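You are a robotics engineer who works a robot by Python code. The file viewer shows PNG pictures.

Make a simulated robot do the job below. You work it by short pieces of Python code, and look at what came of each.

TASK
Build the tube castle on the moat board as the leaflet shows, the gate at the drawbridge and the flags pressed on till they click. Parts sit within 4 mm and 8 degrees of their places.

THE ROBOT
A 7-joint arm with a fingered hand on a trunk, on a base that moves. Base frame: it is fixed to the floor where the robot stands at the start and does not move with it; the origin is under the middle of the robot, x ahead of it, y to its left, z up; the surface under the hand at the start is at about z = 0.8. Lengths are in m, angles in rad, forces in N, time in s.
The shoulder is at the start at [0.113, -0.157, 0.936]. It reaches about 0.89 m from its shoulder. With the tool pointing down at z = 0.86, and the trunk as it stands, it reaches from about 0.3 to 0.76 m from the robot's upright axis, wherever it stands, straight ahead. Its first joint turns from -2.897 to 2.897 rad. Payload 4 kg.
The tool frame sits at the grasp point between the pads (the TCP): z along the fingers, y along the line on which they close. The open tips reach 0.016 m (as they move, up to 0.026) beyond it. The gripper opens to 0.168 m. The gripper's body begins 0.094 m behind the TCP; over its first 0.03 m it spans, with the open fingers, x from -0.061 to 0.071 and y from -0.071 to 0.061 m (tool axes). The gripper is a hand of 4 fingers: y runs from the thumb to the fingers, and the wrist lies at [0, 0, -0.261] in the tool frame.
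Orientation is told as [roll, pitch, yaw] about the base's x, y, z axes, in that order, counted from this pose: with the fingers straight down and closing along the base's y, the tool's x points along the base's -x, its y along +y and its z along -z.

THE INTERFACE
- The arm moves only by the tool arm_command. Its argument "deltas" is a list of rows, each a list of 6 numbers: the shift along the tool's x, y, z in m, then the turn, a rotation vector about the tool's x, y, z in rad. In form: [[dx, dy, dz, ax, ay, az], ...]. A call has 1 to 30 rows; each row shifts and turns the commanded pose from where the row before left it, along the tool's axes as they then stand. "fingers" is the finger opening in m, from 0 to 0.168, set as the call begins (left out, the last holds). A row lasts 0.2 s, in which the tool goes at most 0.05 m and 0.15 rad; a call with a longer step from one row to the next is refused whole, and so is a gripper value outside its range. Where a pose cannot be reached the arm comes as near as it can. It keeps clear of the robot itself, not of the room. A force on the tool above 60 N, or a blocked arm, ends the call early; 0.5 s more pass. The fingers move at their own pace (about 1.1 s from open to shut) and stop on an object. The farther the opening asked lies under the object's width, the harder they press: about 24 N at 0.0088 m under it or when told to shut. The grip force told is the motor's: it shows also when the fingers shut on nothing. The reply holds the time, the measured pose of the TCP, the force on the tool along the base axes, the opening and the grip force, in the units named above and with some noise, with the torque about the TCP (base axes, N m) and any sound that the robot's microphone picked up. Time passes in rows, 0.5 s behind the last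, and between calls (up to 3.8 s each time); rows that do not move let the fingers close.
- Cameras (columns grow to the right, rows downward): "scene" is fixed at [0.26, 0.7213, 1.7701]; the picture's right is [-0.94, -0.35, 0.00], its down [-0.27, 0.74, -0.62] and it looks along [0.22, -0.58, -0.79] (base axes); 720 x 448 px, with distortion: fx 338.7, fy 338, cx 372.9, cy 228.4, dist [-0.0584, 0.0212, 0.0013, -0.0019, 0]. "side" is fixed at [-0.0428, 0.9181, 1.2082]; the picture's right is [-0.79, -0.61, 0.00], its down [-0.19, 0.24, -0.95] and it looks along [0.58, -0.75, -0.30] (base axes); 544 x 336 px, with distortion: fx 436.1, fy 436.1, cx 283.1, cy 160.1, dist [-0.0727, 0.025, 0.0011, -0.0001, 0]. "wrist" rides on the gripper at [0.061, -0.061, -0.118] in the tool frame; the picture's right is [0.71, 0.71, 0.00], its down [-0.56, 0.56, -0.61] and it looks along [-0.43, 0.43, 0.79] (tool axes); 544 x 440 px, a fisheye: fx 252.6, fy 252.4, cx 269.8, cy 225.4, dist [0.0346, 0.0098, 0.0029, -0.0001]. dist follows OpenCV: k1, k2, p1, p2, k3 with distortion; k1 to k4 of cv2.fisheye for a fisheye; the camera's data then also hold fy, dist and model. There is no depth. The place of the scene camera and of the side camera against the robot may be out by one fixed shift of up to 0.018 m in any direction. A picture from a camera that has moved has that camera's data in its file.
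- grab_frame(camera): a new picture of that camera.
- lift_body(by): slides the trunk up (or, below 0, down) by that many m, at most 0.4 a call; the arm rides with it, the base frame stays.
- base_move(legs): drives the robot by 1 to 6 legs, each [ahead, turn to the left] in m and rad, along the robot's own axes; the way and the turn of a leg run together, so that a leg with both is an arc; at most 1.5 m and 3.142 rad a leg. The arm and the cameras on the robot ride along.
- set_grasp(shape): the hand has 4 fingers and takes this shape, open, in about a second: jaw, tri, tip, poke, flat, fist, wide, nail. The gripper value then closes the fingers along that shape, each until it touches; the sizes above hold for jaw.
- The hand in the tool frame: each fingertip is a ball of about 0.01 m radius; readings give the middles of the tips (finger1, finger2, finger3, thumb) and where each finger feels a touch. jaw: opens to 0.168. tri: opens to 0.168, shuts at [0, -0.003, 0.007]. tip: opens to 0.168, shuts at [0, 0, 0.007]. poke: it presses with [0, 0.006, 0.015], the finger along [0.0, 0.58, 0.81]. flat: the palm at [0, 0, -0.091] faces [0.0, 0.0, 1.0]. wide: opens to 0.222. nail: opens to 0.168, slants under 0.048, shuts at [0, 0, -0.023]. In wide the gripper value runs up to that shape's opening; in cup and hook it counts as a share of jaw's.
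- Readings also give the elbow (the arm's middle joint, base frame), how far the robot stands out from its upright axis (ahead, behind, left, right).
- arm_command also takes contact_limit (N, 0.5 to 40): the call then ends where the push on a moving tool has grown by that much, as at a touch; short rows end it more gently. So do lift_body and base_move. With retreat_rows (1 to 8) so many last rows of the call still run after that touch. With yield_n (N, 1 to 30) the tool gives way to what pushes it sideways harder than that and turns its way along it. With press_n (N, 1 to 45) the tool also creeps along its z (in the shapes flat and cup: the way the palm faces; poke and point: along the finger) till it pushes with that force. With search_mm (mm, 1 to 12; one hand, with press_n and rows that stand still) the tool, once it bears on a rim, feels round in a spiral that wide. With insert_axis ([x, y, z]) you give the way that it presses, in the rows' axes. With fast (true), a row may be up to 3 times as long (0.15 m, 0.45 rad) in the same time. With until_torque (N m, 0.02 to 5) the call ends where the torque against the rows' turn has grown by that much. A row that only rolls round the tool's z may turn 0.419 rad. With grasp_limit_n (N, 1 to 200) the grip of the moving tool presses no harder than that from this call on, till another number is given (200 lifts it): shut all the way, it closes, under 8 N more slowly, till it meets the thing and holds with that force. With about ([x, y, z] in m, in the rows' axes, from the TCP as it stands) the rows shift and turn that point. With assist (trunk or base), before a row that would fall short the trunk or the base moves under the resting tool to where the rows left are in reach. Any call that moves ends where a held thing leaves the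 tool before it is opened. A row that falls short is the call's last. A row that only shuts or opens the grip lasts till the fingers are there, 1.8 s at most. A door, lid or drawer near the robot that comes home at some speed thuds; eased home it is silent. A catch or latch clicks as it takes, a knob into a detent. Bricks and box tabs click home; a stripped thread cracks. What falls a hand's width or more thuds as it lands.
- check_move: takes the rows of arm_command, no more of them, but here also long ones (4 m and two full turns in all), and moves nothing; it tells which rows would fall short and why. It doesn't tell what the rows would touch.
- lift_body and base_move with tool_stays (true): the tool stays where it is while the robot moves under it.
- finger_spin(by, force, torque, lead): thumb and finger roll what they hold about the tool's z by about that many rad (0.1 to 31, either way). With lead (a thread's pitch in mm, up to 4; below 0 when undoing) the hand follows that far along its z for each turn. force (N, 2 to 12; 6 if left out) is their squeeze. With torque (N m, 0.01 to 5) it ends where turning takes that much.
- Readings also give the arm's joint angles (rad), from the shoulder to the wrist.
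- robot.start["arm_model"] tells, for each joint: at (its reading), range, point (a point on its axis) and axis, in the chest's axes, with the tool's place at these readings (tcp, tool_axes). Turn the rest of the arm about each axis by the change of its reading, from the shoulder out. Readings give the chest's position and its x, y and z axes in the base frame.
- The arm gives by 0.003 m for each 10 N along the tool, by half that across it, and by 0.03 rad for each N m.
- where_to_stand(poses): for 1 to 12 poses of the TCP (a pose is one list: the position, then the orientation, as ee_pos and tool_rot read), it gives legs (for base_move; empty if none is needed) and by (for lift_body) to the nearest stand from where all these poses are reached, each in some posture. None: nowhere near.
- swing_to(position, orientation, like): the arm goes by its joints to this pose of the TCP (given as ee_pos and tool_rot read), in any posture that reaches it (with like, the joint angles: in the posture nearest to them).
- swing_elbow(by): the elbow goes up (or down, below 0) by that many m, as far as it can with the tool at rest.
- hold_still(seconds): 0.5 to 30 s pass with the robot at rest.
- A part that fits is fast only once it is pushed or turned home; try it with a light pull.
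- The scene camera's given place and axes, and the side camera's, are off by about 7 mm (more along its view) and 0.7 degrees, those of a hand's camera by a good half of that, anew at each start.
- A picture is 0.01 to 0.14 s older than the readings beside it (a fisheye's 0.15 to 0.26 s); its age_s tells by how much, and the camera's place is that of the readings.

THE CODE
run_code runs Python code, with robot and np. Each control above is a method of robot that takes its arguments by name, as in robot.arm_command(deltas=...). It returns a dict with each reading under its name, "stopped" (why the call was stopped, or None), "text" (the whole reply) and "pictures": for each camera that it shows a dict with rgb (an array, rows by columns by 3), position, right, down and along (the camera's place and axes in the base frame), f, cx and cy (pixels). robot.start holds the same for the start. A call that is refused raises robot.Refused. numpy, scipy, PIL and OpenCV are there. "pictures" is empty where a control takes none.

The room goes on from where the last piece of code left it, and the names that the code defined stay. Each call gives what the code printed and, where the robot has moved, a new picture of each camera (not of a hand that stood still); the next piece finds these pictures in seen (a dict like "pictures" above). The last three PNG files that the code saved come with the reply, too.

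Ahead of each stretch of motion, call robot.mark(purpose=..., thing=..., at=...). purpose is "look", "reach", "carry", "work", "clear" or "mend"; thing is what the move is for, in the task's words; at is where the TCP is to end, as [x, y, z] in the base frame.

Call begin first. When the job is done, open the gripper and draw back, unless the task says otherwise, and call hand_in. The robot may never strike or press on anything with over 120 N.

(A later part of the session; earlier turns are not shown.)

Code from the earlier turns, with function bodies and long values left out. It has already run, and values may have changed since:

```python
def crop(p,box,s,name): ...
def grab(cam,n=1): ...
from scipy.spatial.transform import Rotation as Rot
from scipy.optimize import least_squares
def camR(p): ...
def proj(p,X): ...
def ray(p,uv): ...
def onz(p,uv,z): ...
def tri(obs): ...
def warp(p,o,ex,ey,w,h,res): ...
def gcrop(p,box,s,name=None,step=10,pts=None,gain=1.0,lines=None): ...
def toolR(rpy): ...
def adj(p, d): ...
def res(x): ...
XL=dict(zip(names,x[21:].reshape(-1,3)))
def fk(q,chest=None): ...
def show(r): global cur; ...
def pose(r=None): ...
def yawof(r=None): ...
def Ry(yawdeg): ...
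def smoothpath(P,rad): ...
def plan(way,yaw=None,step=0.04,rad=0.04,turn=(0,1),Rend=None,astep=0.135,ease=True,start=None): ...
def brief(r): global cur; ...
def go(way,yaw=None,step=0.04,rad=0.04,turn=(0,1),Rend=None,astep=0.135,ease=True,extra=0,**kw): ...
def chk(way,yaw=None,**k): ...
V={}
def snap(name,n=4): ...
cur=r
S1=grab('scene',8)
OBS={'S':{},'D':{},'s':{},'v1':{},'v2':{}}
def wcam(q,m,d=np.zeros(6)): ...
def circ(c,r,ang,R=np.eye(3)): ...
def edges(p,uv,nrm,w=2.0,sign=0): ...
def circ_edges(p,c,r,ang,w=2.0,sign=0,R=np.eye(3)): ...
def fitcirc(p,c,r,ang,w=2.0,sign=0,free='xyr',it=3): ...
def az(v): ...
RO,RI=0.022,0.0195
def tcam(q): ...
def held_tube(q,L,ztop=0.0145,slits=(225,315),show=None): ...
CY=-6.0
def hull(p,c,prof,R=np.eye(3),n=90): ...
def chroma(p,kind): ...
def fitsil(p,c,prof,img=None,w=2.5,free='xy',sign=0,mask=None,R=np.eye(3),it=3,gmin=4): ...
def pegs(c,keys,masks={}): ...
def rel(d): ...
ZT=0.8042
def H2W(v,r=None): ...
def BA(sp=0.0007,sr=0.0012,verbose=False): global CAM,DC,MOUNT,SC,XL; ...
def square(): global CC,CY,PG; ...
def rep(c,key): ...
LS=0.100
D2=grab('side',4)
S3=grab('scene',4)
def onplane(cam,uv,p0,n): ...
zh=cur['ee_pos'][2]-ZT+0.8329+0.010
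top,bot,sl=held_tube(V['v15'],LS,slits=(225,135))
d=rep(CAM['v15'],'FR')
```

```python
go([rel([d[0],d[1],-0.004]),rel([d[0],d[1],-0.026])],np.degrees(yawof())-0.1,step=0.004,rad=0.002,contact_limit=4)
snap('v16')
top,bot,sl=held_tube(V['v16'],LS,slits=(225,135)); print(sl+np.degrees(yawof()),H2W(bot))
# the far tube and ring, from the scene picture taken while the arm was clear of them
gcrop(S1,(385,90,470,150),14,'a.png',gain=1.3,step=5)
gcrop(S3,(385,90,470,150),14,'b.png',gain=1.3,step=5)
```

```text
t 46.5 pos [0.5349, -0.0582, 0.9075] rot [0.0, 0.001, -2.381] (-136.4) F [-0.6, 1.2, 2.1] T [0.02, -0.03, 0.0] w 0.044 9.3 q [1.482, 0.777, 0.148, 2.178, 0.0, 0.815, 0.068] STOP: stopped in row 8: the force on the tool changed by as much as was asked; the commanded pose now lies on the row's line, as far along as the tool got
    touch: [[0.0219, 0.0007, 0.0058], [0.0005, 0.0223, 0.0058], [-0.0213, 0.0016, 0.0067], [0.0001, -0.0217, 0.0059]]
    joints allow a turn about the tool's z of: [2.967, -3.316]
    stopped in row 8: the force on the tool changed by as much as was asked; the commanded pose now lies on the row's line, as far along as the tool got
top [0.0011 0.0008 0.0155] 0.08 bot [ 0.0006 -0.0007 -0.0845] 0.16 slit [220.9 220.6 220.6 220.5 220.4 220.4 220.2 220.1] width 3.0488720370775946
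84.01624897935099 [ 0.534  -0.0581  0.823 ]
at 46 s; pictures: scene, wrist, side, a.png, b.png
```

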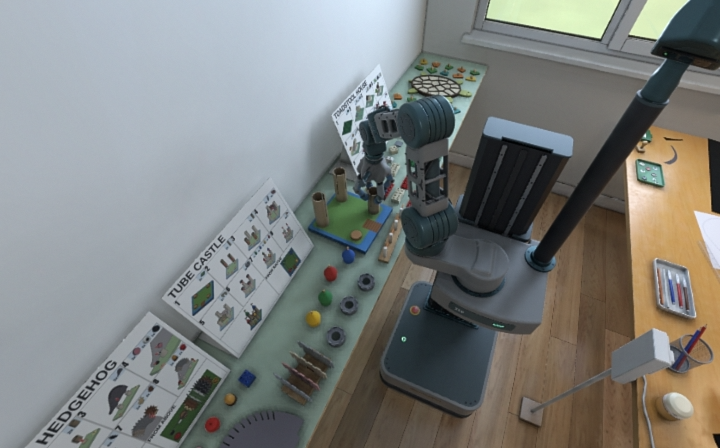

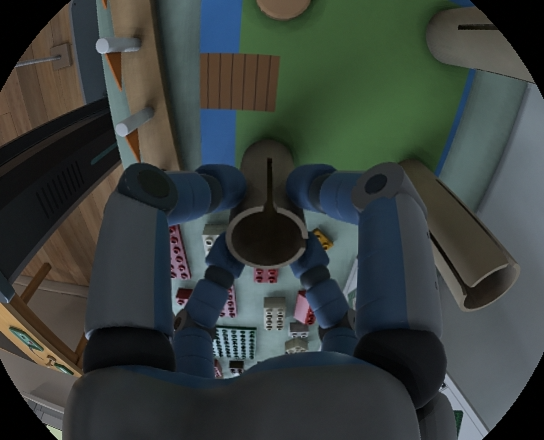

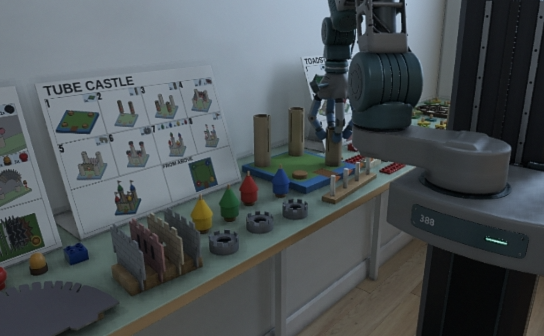

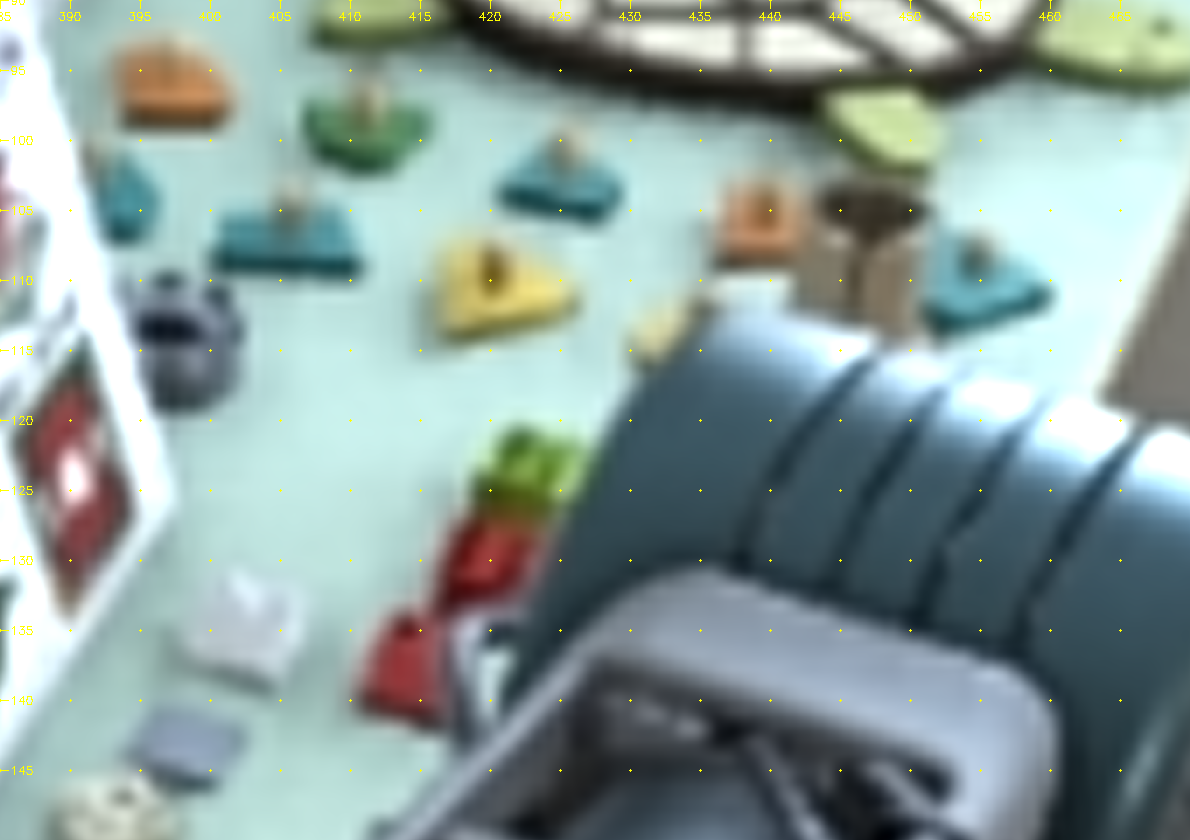

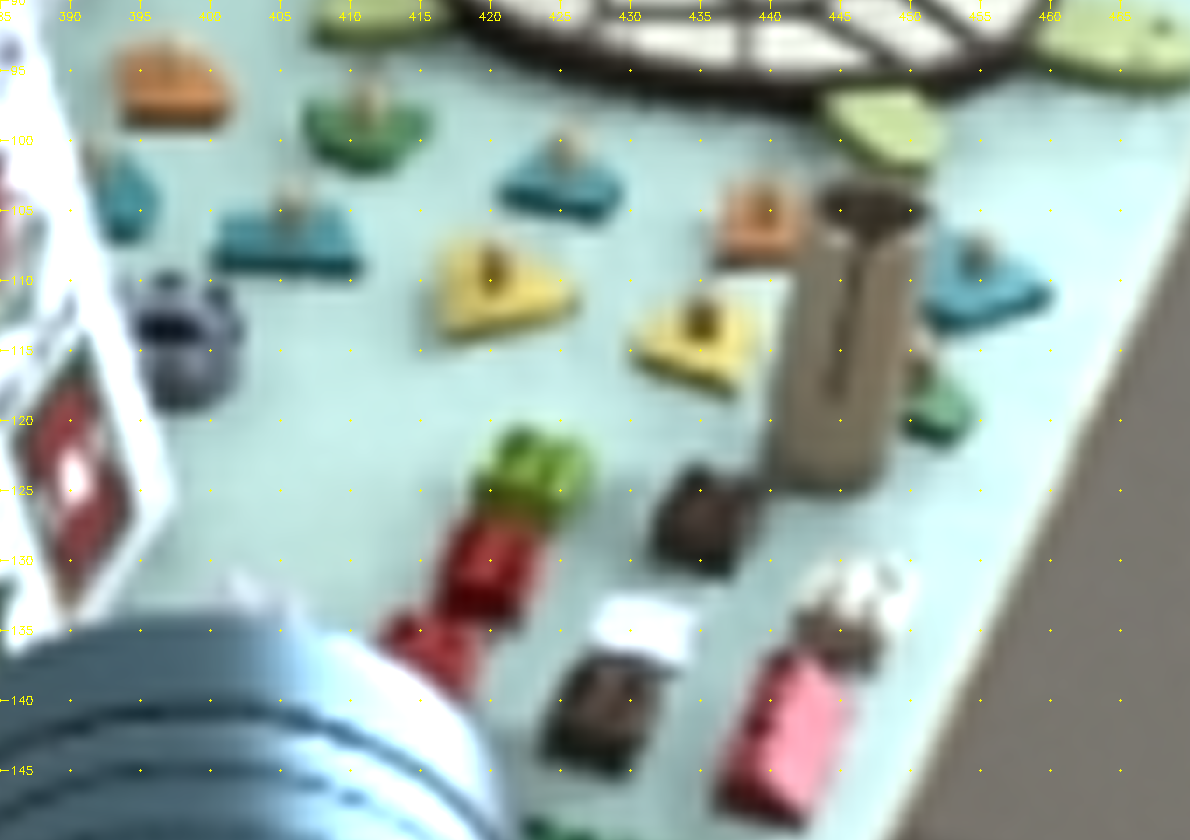

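```python
t4,e=tri([(SC,(447.2,104.7)),(DC,(454.3,105.2))]); print(t4,e,onz(SC,(447.2,104.7),0.905),onz(DC,(454.3,105.2),0.905))
print('r4',tri([(SC,(397.2,113.5)),(DC,(393,118))]),onz(SC,(397.2,113.5),0.8215))
CMD={'p':pose()[0],'R':pose()[1],'np':1,'nr':1}
def resync():
    CMD.update(p=pose()[0],R=pose()[1],np=1,nr=1)
def cmd(rows,**kw):
    r=brief(robot.arm_command(deltas=rows,**kw)); p,R=CMD['p'].copy(),CMD['R'].copy()
    special=any(k in kw for k in('press_n','yield_n','search_mm'))
    k=len(rows)
    if r['stopped']:
        import re; m=re.search(r'row (\d+)',r['stopped']); k=int(m.group(1)) if m else k
    for row in rows[:k]: p=p+R@row[:3]; R=R@Rot.from_rotvec(row[3:]).as_matrix()
    pm,Rm=pose(); moved=np.abs(np.array(rows)).sum()>0
    if r['stopped'] or special: p=pm; CMD['np']=1
    elif moved: g=max(0.2,1/(CMD['np']+1)); p=p+g*(pm-p); CMD['np']+=1
    if 'yield_n' in kw: R=Rm; CMD['nr']=1
    elif moved: g=max(0.2,1/(CMD['nr']+1)); R=R@Rot.from_rotvec(g*Rot.from_matrix(R.T@Rm).as_rotvec()).as_matrix(); CMD['nr']+=1
    CMD.update(p=p,R=R); return r
def go(way,yaw=None,step=0.04,rad=0.04,turn=(0,1),Rend=None,astep=0.135,ease=True,extra=0,**kw):
    return cmd(plan(way,yaw,step,rad,turn,Rend,astep,ease,start=(CMD['p'],CMD['R']))+[[0]*6]*extra,**kw)
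def rel(d): return CMD['p']+np.array(d,float)
def cyaw(): return float(np.degrees(np.arctan2(-CMD['R'][0,1],CMD['R'][1,1])))
def grip(w,**kw): return cmd([[0]*6],fingers=w,**kw)
robot.mark(purpose='clear',thing='short tube',at=[0.52,-0.058,0.98])
grip(0.07)
go([rel([0,0,0.04]),[0.52,-0.07,0.985]],rad=0.02)
robot.mark(purpose='reach',thing='short tube',at=[float(t4[0]),float(t4[1]),0.889])
r=brief(robot.base_move(legs=[[-0.45,0]])); resync(); print(r['robot x, y, heading'])
snap('v17')
chk([[t4[0],t4[1],0.97],[t4[0],t4[1],0.889]],-124)
gcrop(V['v17'],(0,0,544,440),2.6,'a.png',step=20,gain=1.2)
```

```text
[ 0.4195 -0.7229  0.9019] [0.3, 0.3] [ 0.4191 -0.7175  0.905 ] [ 0.4145 -0.7066  0.905 ]
r4 (array([ 0.6406, -0.6781,  0.8299]), [3.0, 3.0]) [ 0.6463 -0.688   0.8215]
t 47.6 pos [0.535, -0.0583, 0.9071] rot [0.0, -0.001, -2.381] (-136.4) F [-0.1, -0.1, 0.2] T [-0.03, -0.03, 0.02] w 0.0703 0.0 q [1.482, 0.775, 0.148, 2.178, 0.002, 0.813, 0.066] STOP: None
    mean force: [-0.14, 0.07, 1.03]
    joints allow a turn about the tool's z of: [2.967, -3.316]
t 48.9 pos [0.5203, -0.0688, 0.9844] rot [0.001, -0.001, -2.381] (-136.4) F [-0.4, 0.1, -0.1] T [0.0, -0.01, -0.01] w 0.0701 0.0 q [1.511, 0.796, -0.021, 2.079, 0.002, 1.082, 0.019] STOP: None
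    joints allow a turn about the tool's z of: [2.967, -3.316]
t 51.6 pos [0.4959, -0.5101, 0.9843] rot [0.0, -0.003, -2.386] (-136.7) F [0.2, 1.2, -0.3] T [0.01, 0.0, -0.01] w 0.0701 0.0 q [1.51, 0.794, -0.019, 2.077, 0.002, 1.084, 0.021] STOP: None
[0.1174, -0.356, 1.512]
every row is in reach
fingertips at the last pose, as now bent (base frame): [[0.445, -0.686, 0.882], [0.456, -0.748, 0.883], [0.395, -0.76, 0.883], [0.383, -0.698, 0.882]]
at 52 s; pictures: scene, wrist, side, a.png
```

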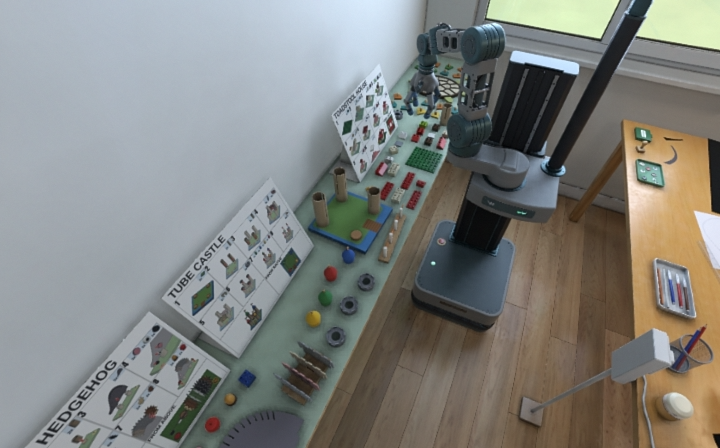

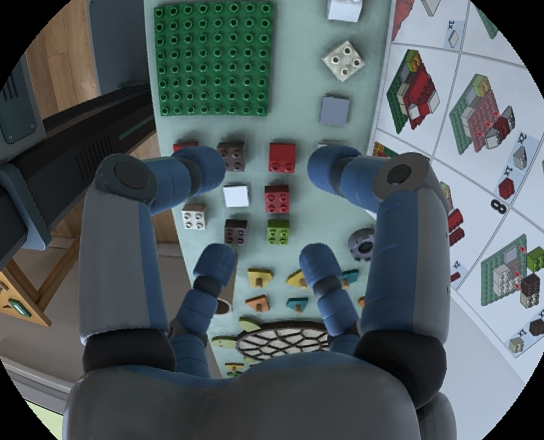

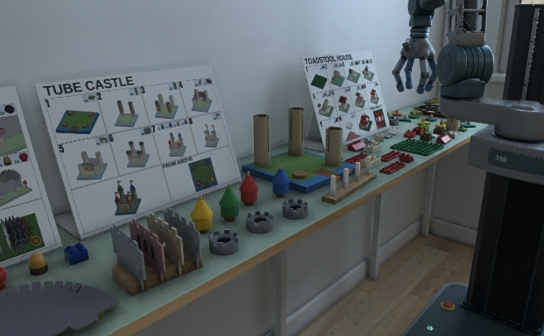

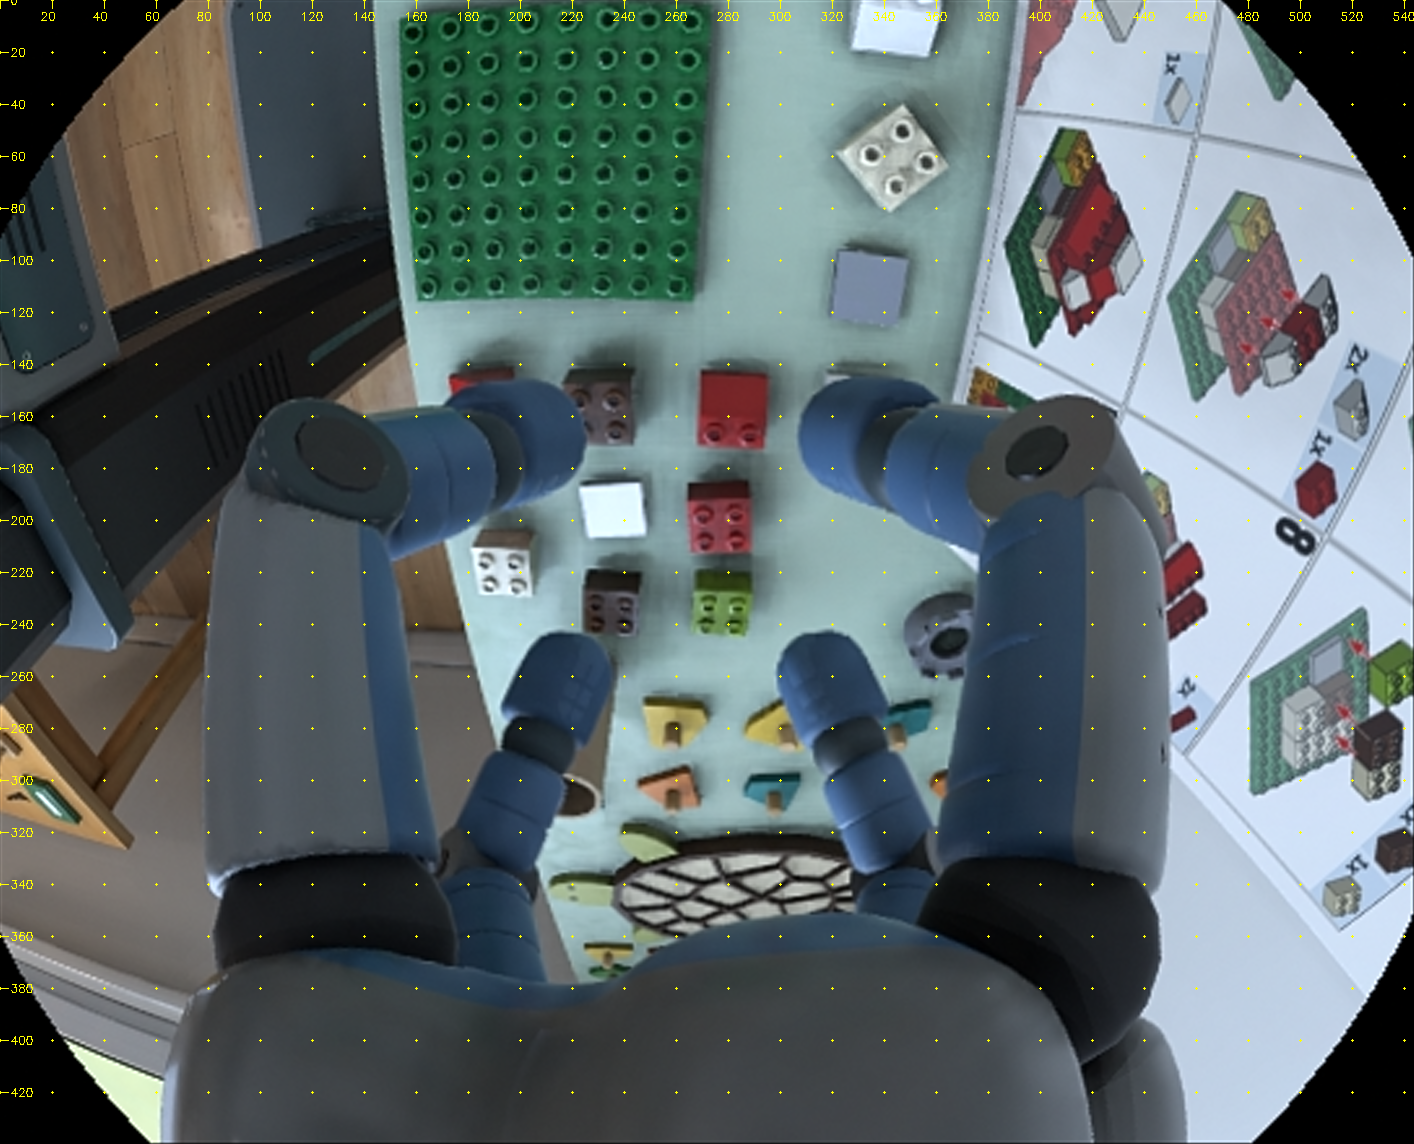

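```python
c=wcam(V['v17'],MOUNT); print(onz(c,(218,306),0.905),'r4',onz(c,(366,247),0.8215))
go([[0.42,-0.71,0.97],[0.419,-0.72,0.93]],-124,extra=1)
snap('v18')
gcrop(V['v18'],(170,90,370,290),6,'a.png',gain=1.2)
```

```text
[ 0.419  -0.7158  0.905 ] r4 [ 0.6457 -0.6879  0.8215]
t 53.7 pos [0.4193, -0.7204, 0.9285] rot [0.002, 0.004, -2.164] (-124.0) F [0.3, -0.3, 0.6] T [0.0, -0.03, -0.01] w 0.0701 0.1 q [1.927, 0.764, 0.37, 1.78, -0.009, 0.993, -0.579] STOP: None
    joints allow a turn about the tool's z of: [3.665, -2.443]
at 54 s; pictures: scene, wrist, side, a.png
```

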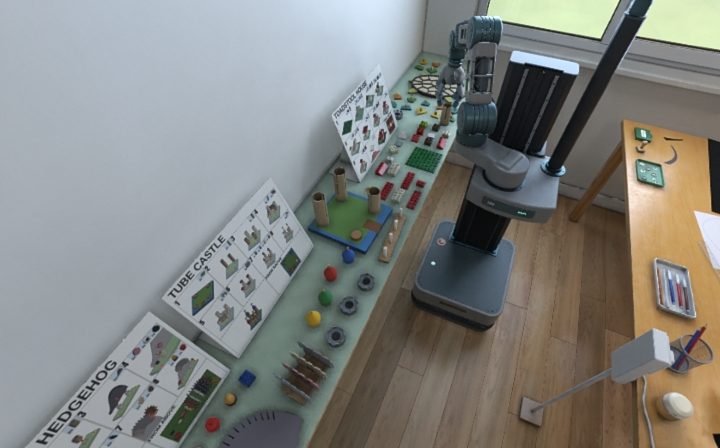

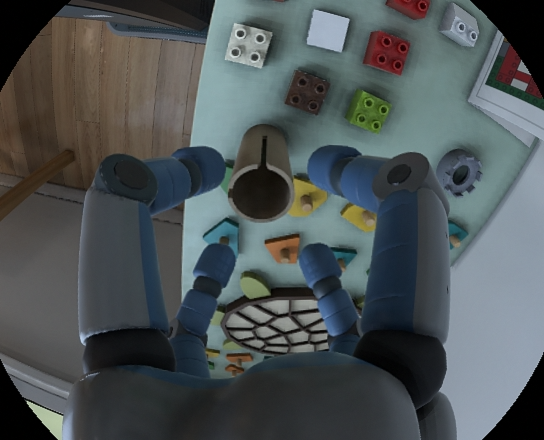

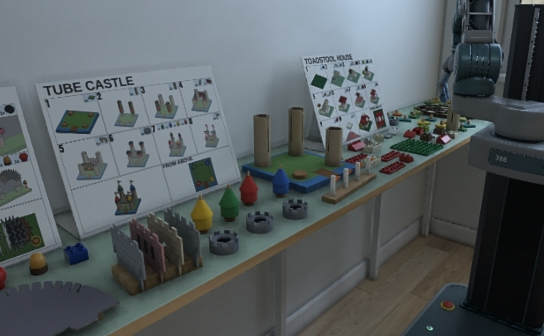

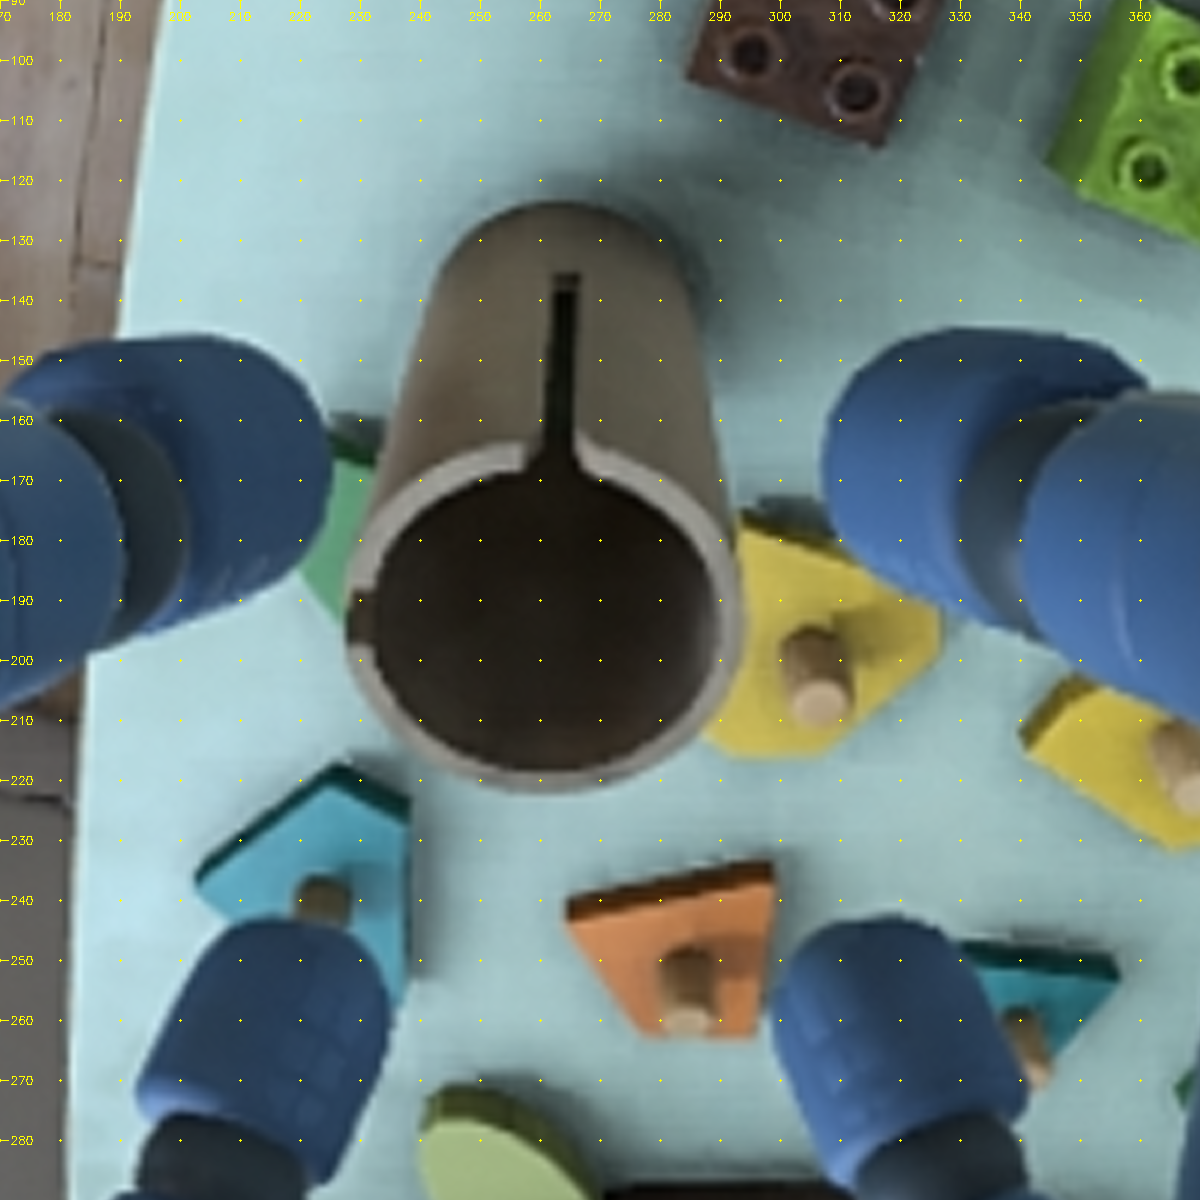

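```python
c=wcam(V['v18'],MOUNT)
f=fitcirc(c,onz(c,(260.7,193),0.905),RO,np.r_[-150:60:5],w=1.5,free='xy'); print(f[:3]); t4=f[0]
go([[t4[0],t4[1],0.913],[t4[0],t4[1],0.889]],step=0.02,rad=0.01)
grip(0.03,grasp_limit_n=10)
snap('v19')
top,bot,sl=held_tube(V['v19'],LS,ztop=0.905-cur['ee_pos'][2],slits=(225,315))
assert 0.04<cur['gripper_width']<0.047
zgrip=cur['ee_pos'][2]
robot.mark(purpose='carry',thing='short tube',at=[0.549,0.075,0.908])
chk([rel([0,0,0.05]),[0.43,-0.68,0.99],[0.46,-0.55,1.03]],-60,turn=(0.2,1))
```

```text
(array([ 0.4145, -0.7175,  0.905 ]), 0.022, 0.14287545952948455)
t 55.0 pos [0.4141, -0.7182, 0.8898] rot [-0.003, -0.002, -2.166] (-124.1) F [-0.2, -0.4, 0.3] T [0.01, 0.01, 0.01] w 0.0701 0.2 q [1.911, 0.785, 0.431, 1.841, 0.005, 0.871, -0.595] STOP: None
    joints allow a turn about the tool's z of: [3.665, -2.443]
t 56.2 pos [0.4136, -0.7182, 0.8896] rot [-0.003, -0.004, -2.166] (-124.1) F [0.2, 0.5, 1.0] T [0.01, -0.02, 0.02] w 0.0407 9.7 q [1.911, 0.785, 0.431, 1.841, 0.007, 0.869, -0.595] STOP: None
    mean force: [0.05, -0.2, -0.05]
    touch: [[0.0215, 0.0, 0.006], [0.0013, 0.0234, 0.006], [-0.022, 0.0014, 0.0064], [0.0015, -0.0209, 0.0062]]
    joints allow a turn about the tool's z of: [3.665, -2.443]
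top [0.001  0.0011 0.0145] 0.08 bot [-0.0002  0.0008 -0.0855] 0.09 slit [220.4 220.2 219.8 220.4 220.2 220.4 220.4 220.5] width 3.1426834843722897
every row is in reach
fingertips at the last pose, as now bent (base frame): [[0.445, -0.524, 1.025], [0.486, -0.534, 1.025], [0.474, -0.574, 1.025], [0.436, -0.563, 1.025]]
at 56 s; pictures: scene, wrist, side
```

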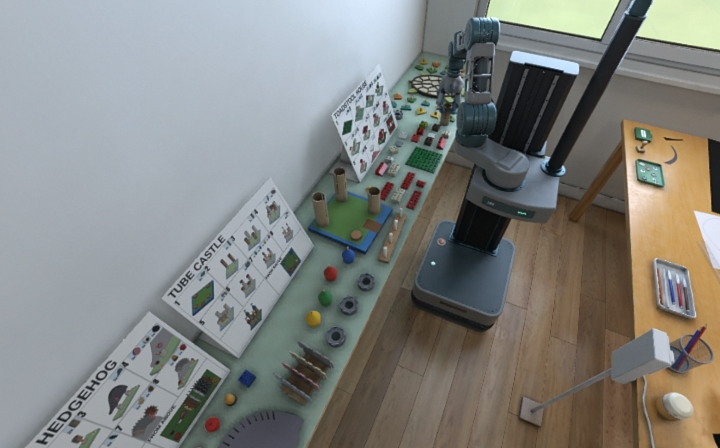

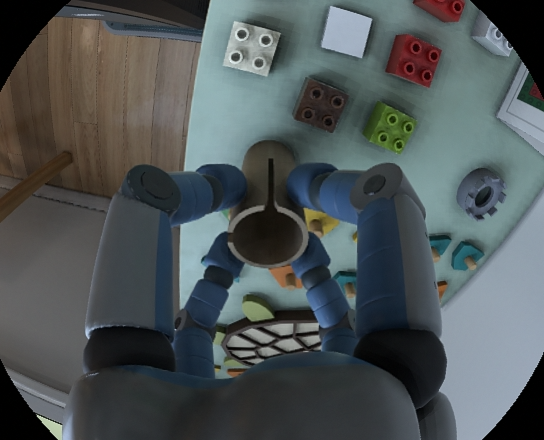

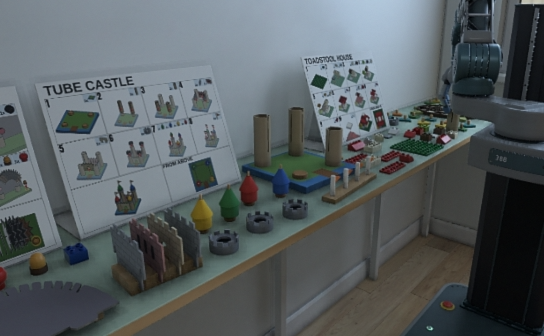

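```python
go([rel([0,0,0.05]),[0.43,-0.68,0.99],[0.46,-0.55,1.03]],-50,turn=(0.2,1))
r=brief(robot.base_move(legs=[[0.45,0]])); resync(); print(r['robot x, y, heading'])
yaw=270+CY-sl-360; yaw=(yaw+180)%360-180; print(yaw)
P=PG['FL']; zh=0.0855+0.8335+0.010
chk([[P[0]-0.02,P[1]-0.03,1.02],[P[0],P[1],0.975],[P[0],P[1],zh]],yaw,turn=(0,0.85))
go([[P[0]-0.02,P[1]-0.03,1.02],[P[0],P[1],0.975],[P[0],P[1],zh]],yaw,turn=(0,0.85),rad=0.03,extra=1)
snap('v20')
top,bot,sl=held_tube(V['v20'],LS,slits=(225,315),show='a.png')
gcrop(V['v20'],(0,0,544,300),2.6,'b.png',gain=1.3,step=20)
```

```text
t 59.2 pos [0.4592, -0.5489, 1.0307] rot [-0.001, 0.002, -0.872] (-50.0) F [0.6, 0.1, 0.5] T [0.02, 0.04, 0.01] w 0.0407 10.0 q [1.785, 0.578, -0.159, 2.059, 0.005, 1.244, -1.553] STOP: None
    touch: [[0.0229, 0.0002, 0.0061], [0.0014, 0.0234, 0.0057], [-0.0224, 0.001, 0.0064], [0.0009, -0.0212, 0.0064]]
    joints allow a turn about the tool's z of: [4.712, -1.571]
t 62.6 pos [0.4858, -0.0988, 1.03] rot [-0.001, 0.004, -0.869] (-49.8) F [-0.8, 0.4, 0.4] T [0.01, -0.02, 0.01] w 0.0406 9.8 q [1.785, 0.578, -0.157, 2.058, 0.003, 1.244, -1.55] STOP: None
    touch: [[0.0211, -0.0008, 0.0062], [0.0015, 0.0231, 0.0059], [-0.0216, 0.001, 0.0061], [0.0016, -0.0208, 0.0058]]
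[0.1391, 0.0922, 1.515]
43.489979505141946
every row is in reach
fingertips at the last pose, as now bent (base frame): [[0.529, 0.056, 0.923], [0.529, 0.097, 0.923], [0.571, 0.095, 0.923], [0.569, 0.055, 0.923]]
t 66.1 pos [0.5504, 0.0766, 0.9278] rot [0.003, -0.006, 0.758] (43.4) F [0.3, -0.2, -0.7] T [-0.01, 0.01, -0.02] w 0.0404 9.0 q [1.621, 0.143, -0.105, 2.389, -0.007, 0.853, -2.569] STOP: None
    touch: [[0.0218, -0.0004, 0.0058], [0.0006, 0.0233, 0.006], [-0.0227, 0.002, 0.0058], [0.0012, -0.0208, 0.0059]]
    joints allow a turn about the tool's z of: [5.934, -0.524]
top [0.0007 0.0007 0.0156] 0.1 bot [ 0.0002  0.0012 -0.0844] 0.22 slit [220.1 219.8 219.5 219.8 220.2 220.4 220.5 220.4] width 3.424117826256375
at 66 s; pictures: scene, wrist, side, a.png, b.png
```

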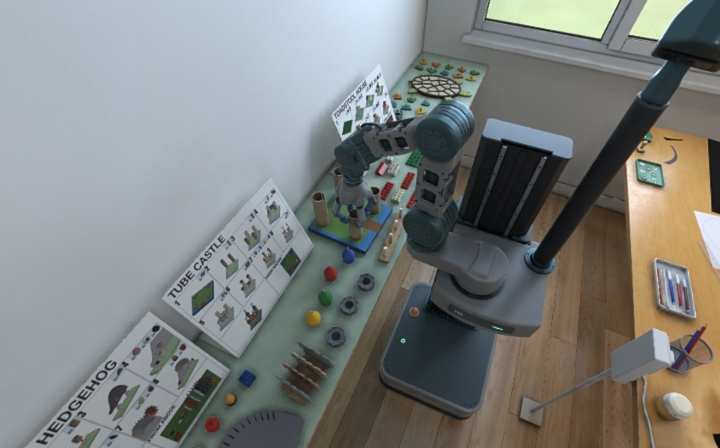

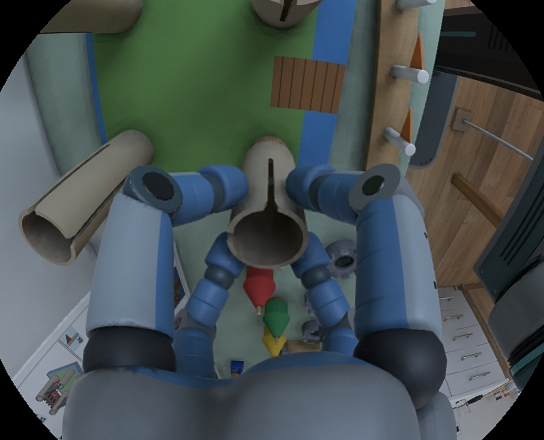

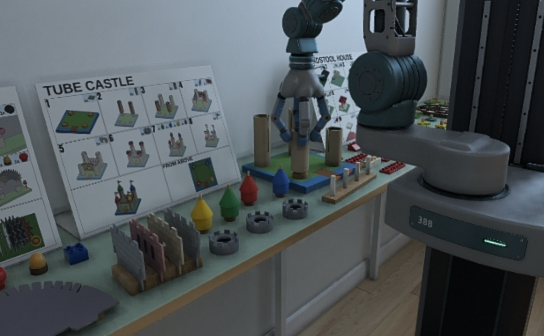

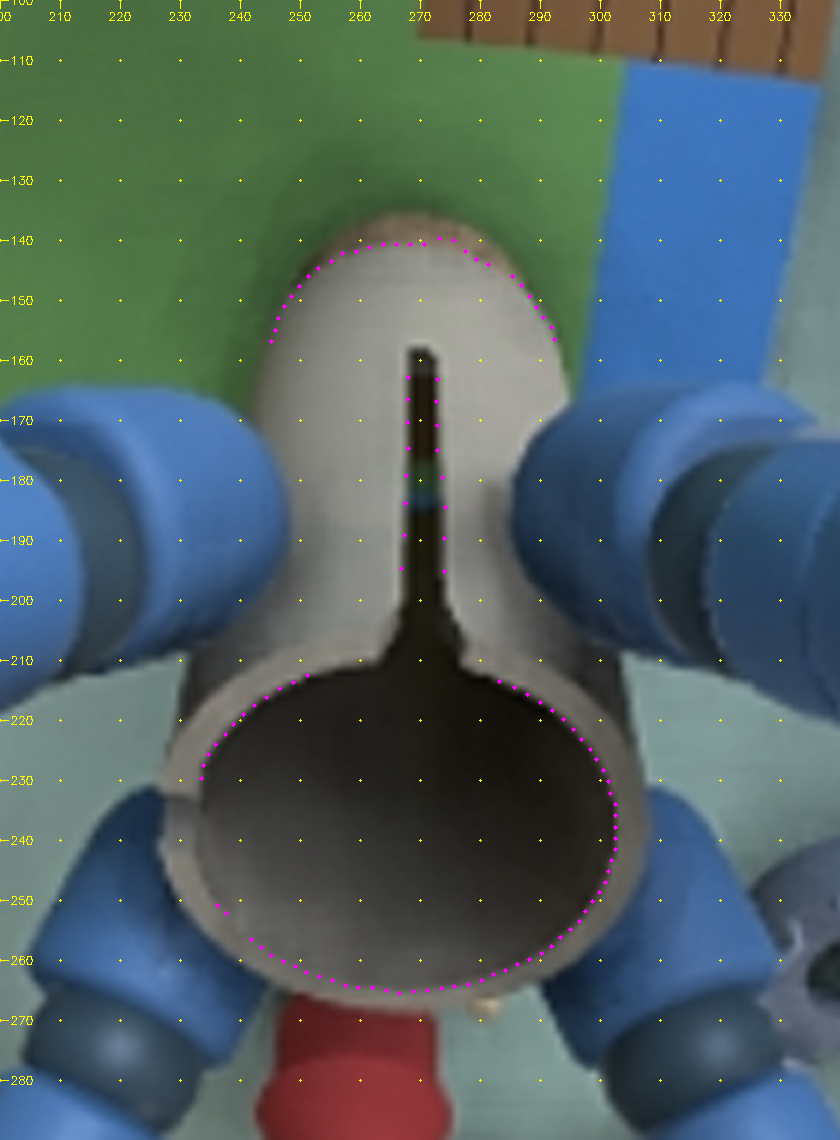

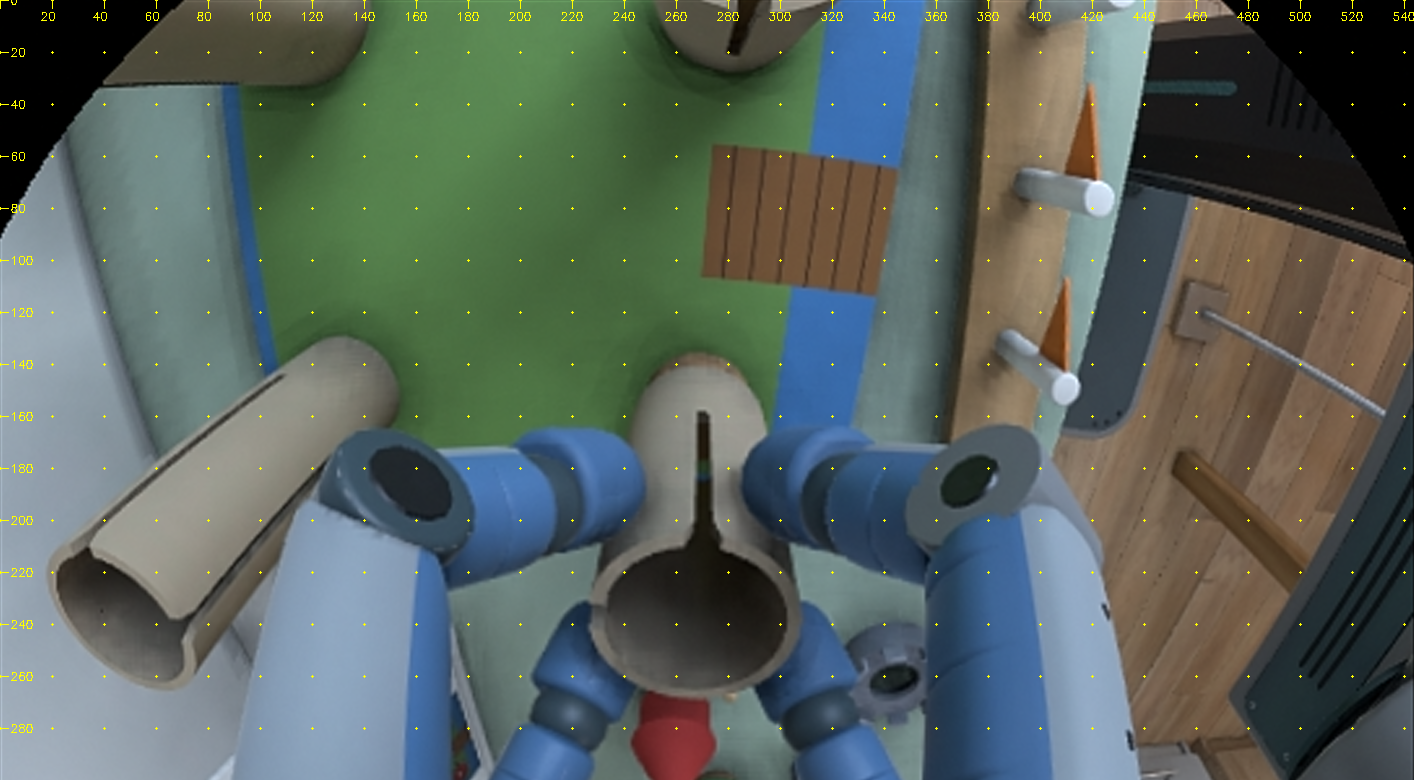

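```python
def locate(name,obs,sp=0.002,sr=(0.0012,0.0012,0.004)):
    q=V[name]; X=np.array([XL[k] for k in obs]); uv=np.array(list(obs.values()),float)
    s=least_squares(lambda d:np.r_[((proj(wcam(q,MOUNT,d),X)-uv)/0.4).ravel(),d[:3]/sp,d[3:]/sr],np.zeros(6),loss='soft_l1',x_scale=0.001)
    c=wcam(q,MOUNT,s.x); CAM[name]=c; print(name,'corr',s.x,'res',np.round((proj(c,X)-uv).ravel(),1)); return c
c=locate('v20',dict(dBR=(274.2,55.4),dFR=(345.2,64.2),dFL=(337.2,113.6),dBL=(269.6,106.1),f3=(422.5,76.5),f4=(409.7,149.2)))
d=rep(c,'FL'); print(d)
```

```text
v20 corr [ 0.0099 -0.0025  0.0032 -0.0003  0.0002 -0.1151] res [-0.3 -0.  -0.2 -7.2  4.8 -7.2  6.  -0.1 -4.5 57.7 -0.1 46.4]
bottom [0.56   0.0756 0.8466] top [0.5604 0.075  0.9466] peg [0.5493 0.0753 0.8348] slit az 257.0218286464607
[-0.0107 -0.0003 -0.0118]
at 66 s; pictures: none, as the robot has not moved
```

```python
c=locate('v20',dict(dBR=(274.2,55.4),dFR=(345.2,64.2),dFL=(337.2,113.6),dBL=(269.6,106.1),f2=(422.5,76.5),f3=(409.7,149.2)))
d=rep(c,'FL'); print(d)
```

```text
v20 corr [-0.0002 -0.0008 -0.0001  0.0001  0.      0.0003] res [-0.1 -0.4  0.3  0.5 -0.5  0.   0.3  0.2 -0.1 -0.4  0.   0.1]
bottom [0.5497 0.0774 0.8433] top [0.5502 0.0767 0.9433] peg [0.5493 0.0753 0.8348] slit az 263.63460279941876
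[-0.0004 -0.002  -0.0086]
at 66 s; pictures: none, as the robot has not moved
```

```python
go([rel([d[0],d[1],-0.003]),rel([d[0],d[1],-0.025])],cyaw()+0.2,step=0.004,rad=0.002,contact_limit=4)
snap('v21')
top,bot,sl=held_tube(V['v21'],LS,slits=(225,315)); print(sl+np.degrees(yawof()),H2W(bot))
gcrop(V['v12'],(420,20,544,230),6,'a.png',gain=1.6)
gcrop(V['v8'],(40,0,240,160),7,'b.png',gain=1.7)
gcrop(D2,(100,195,215,305),11,'c.png',gain=1.9,step=5)
```

```text
t 68.3 pos [0.5495, 0.0747, 0.9093] rot [-0.003, 0.002, 0.757] (43.4) F [1.1, 0.6, 1.5] T [0.04, -0.04, 0.01] w 0.0395 10.1 q [1.621, 0.14, -0.051, 2.416, 0.003, 0.777, -2.574] STOP: stopped in row 8: the force on the tool changed by as much as was asked; the commanded pose now lies on the row's line, as far along as the tool got
    touch: [[0.0217, 0.0004, 0.0057], [0.0018, 0.0227, 0.0056], [-0.0219, 0.0003, 0.0068], [0.0017, -0.021, 0.0062]]
    joints allow a turn about the tool's z of: [5.934, -0.524]
    stopped in row 8: the force on the tool changed by as much as was asked; the commanded pose now lies on the row's line, as far along as the tool got
top [0.0005 0.0005 0.0158] 0.15 bot [ 0.0003  0.002  -0.0842] 0.19 slit [219.6 219.5 219.6 219.9 219.9 220.6 220.9 221.1] width 3.4710235499037227
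263.2479050914033 [0.5484 0.0761 0.8251]
at 68 s; pictures: scene, wrist, side, a.png, b.png, c.png
```

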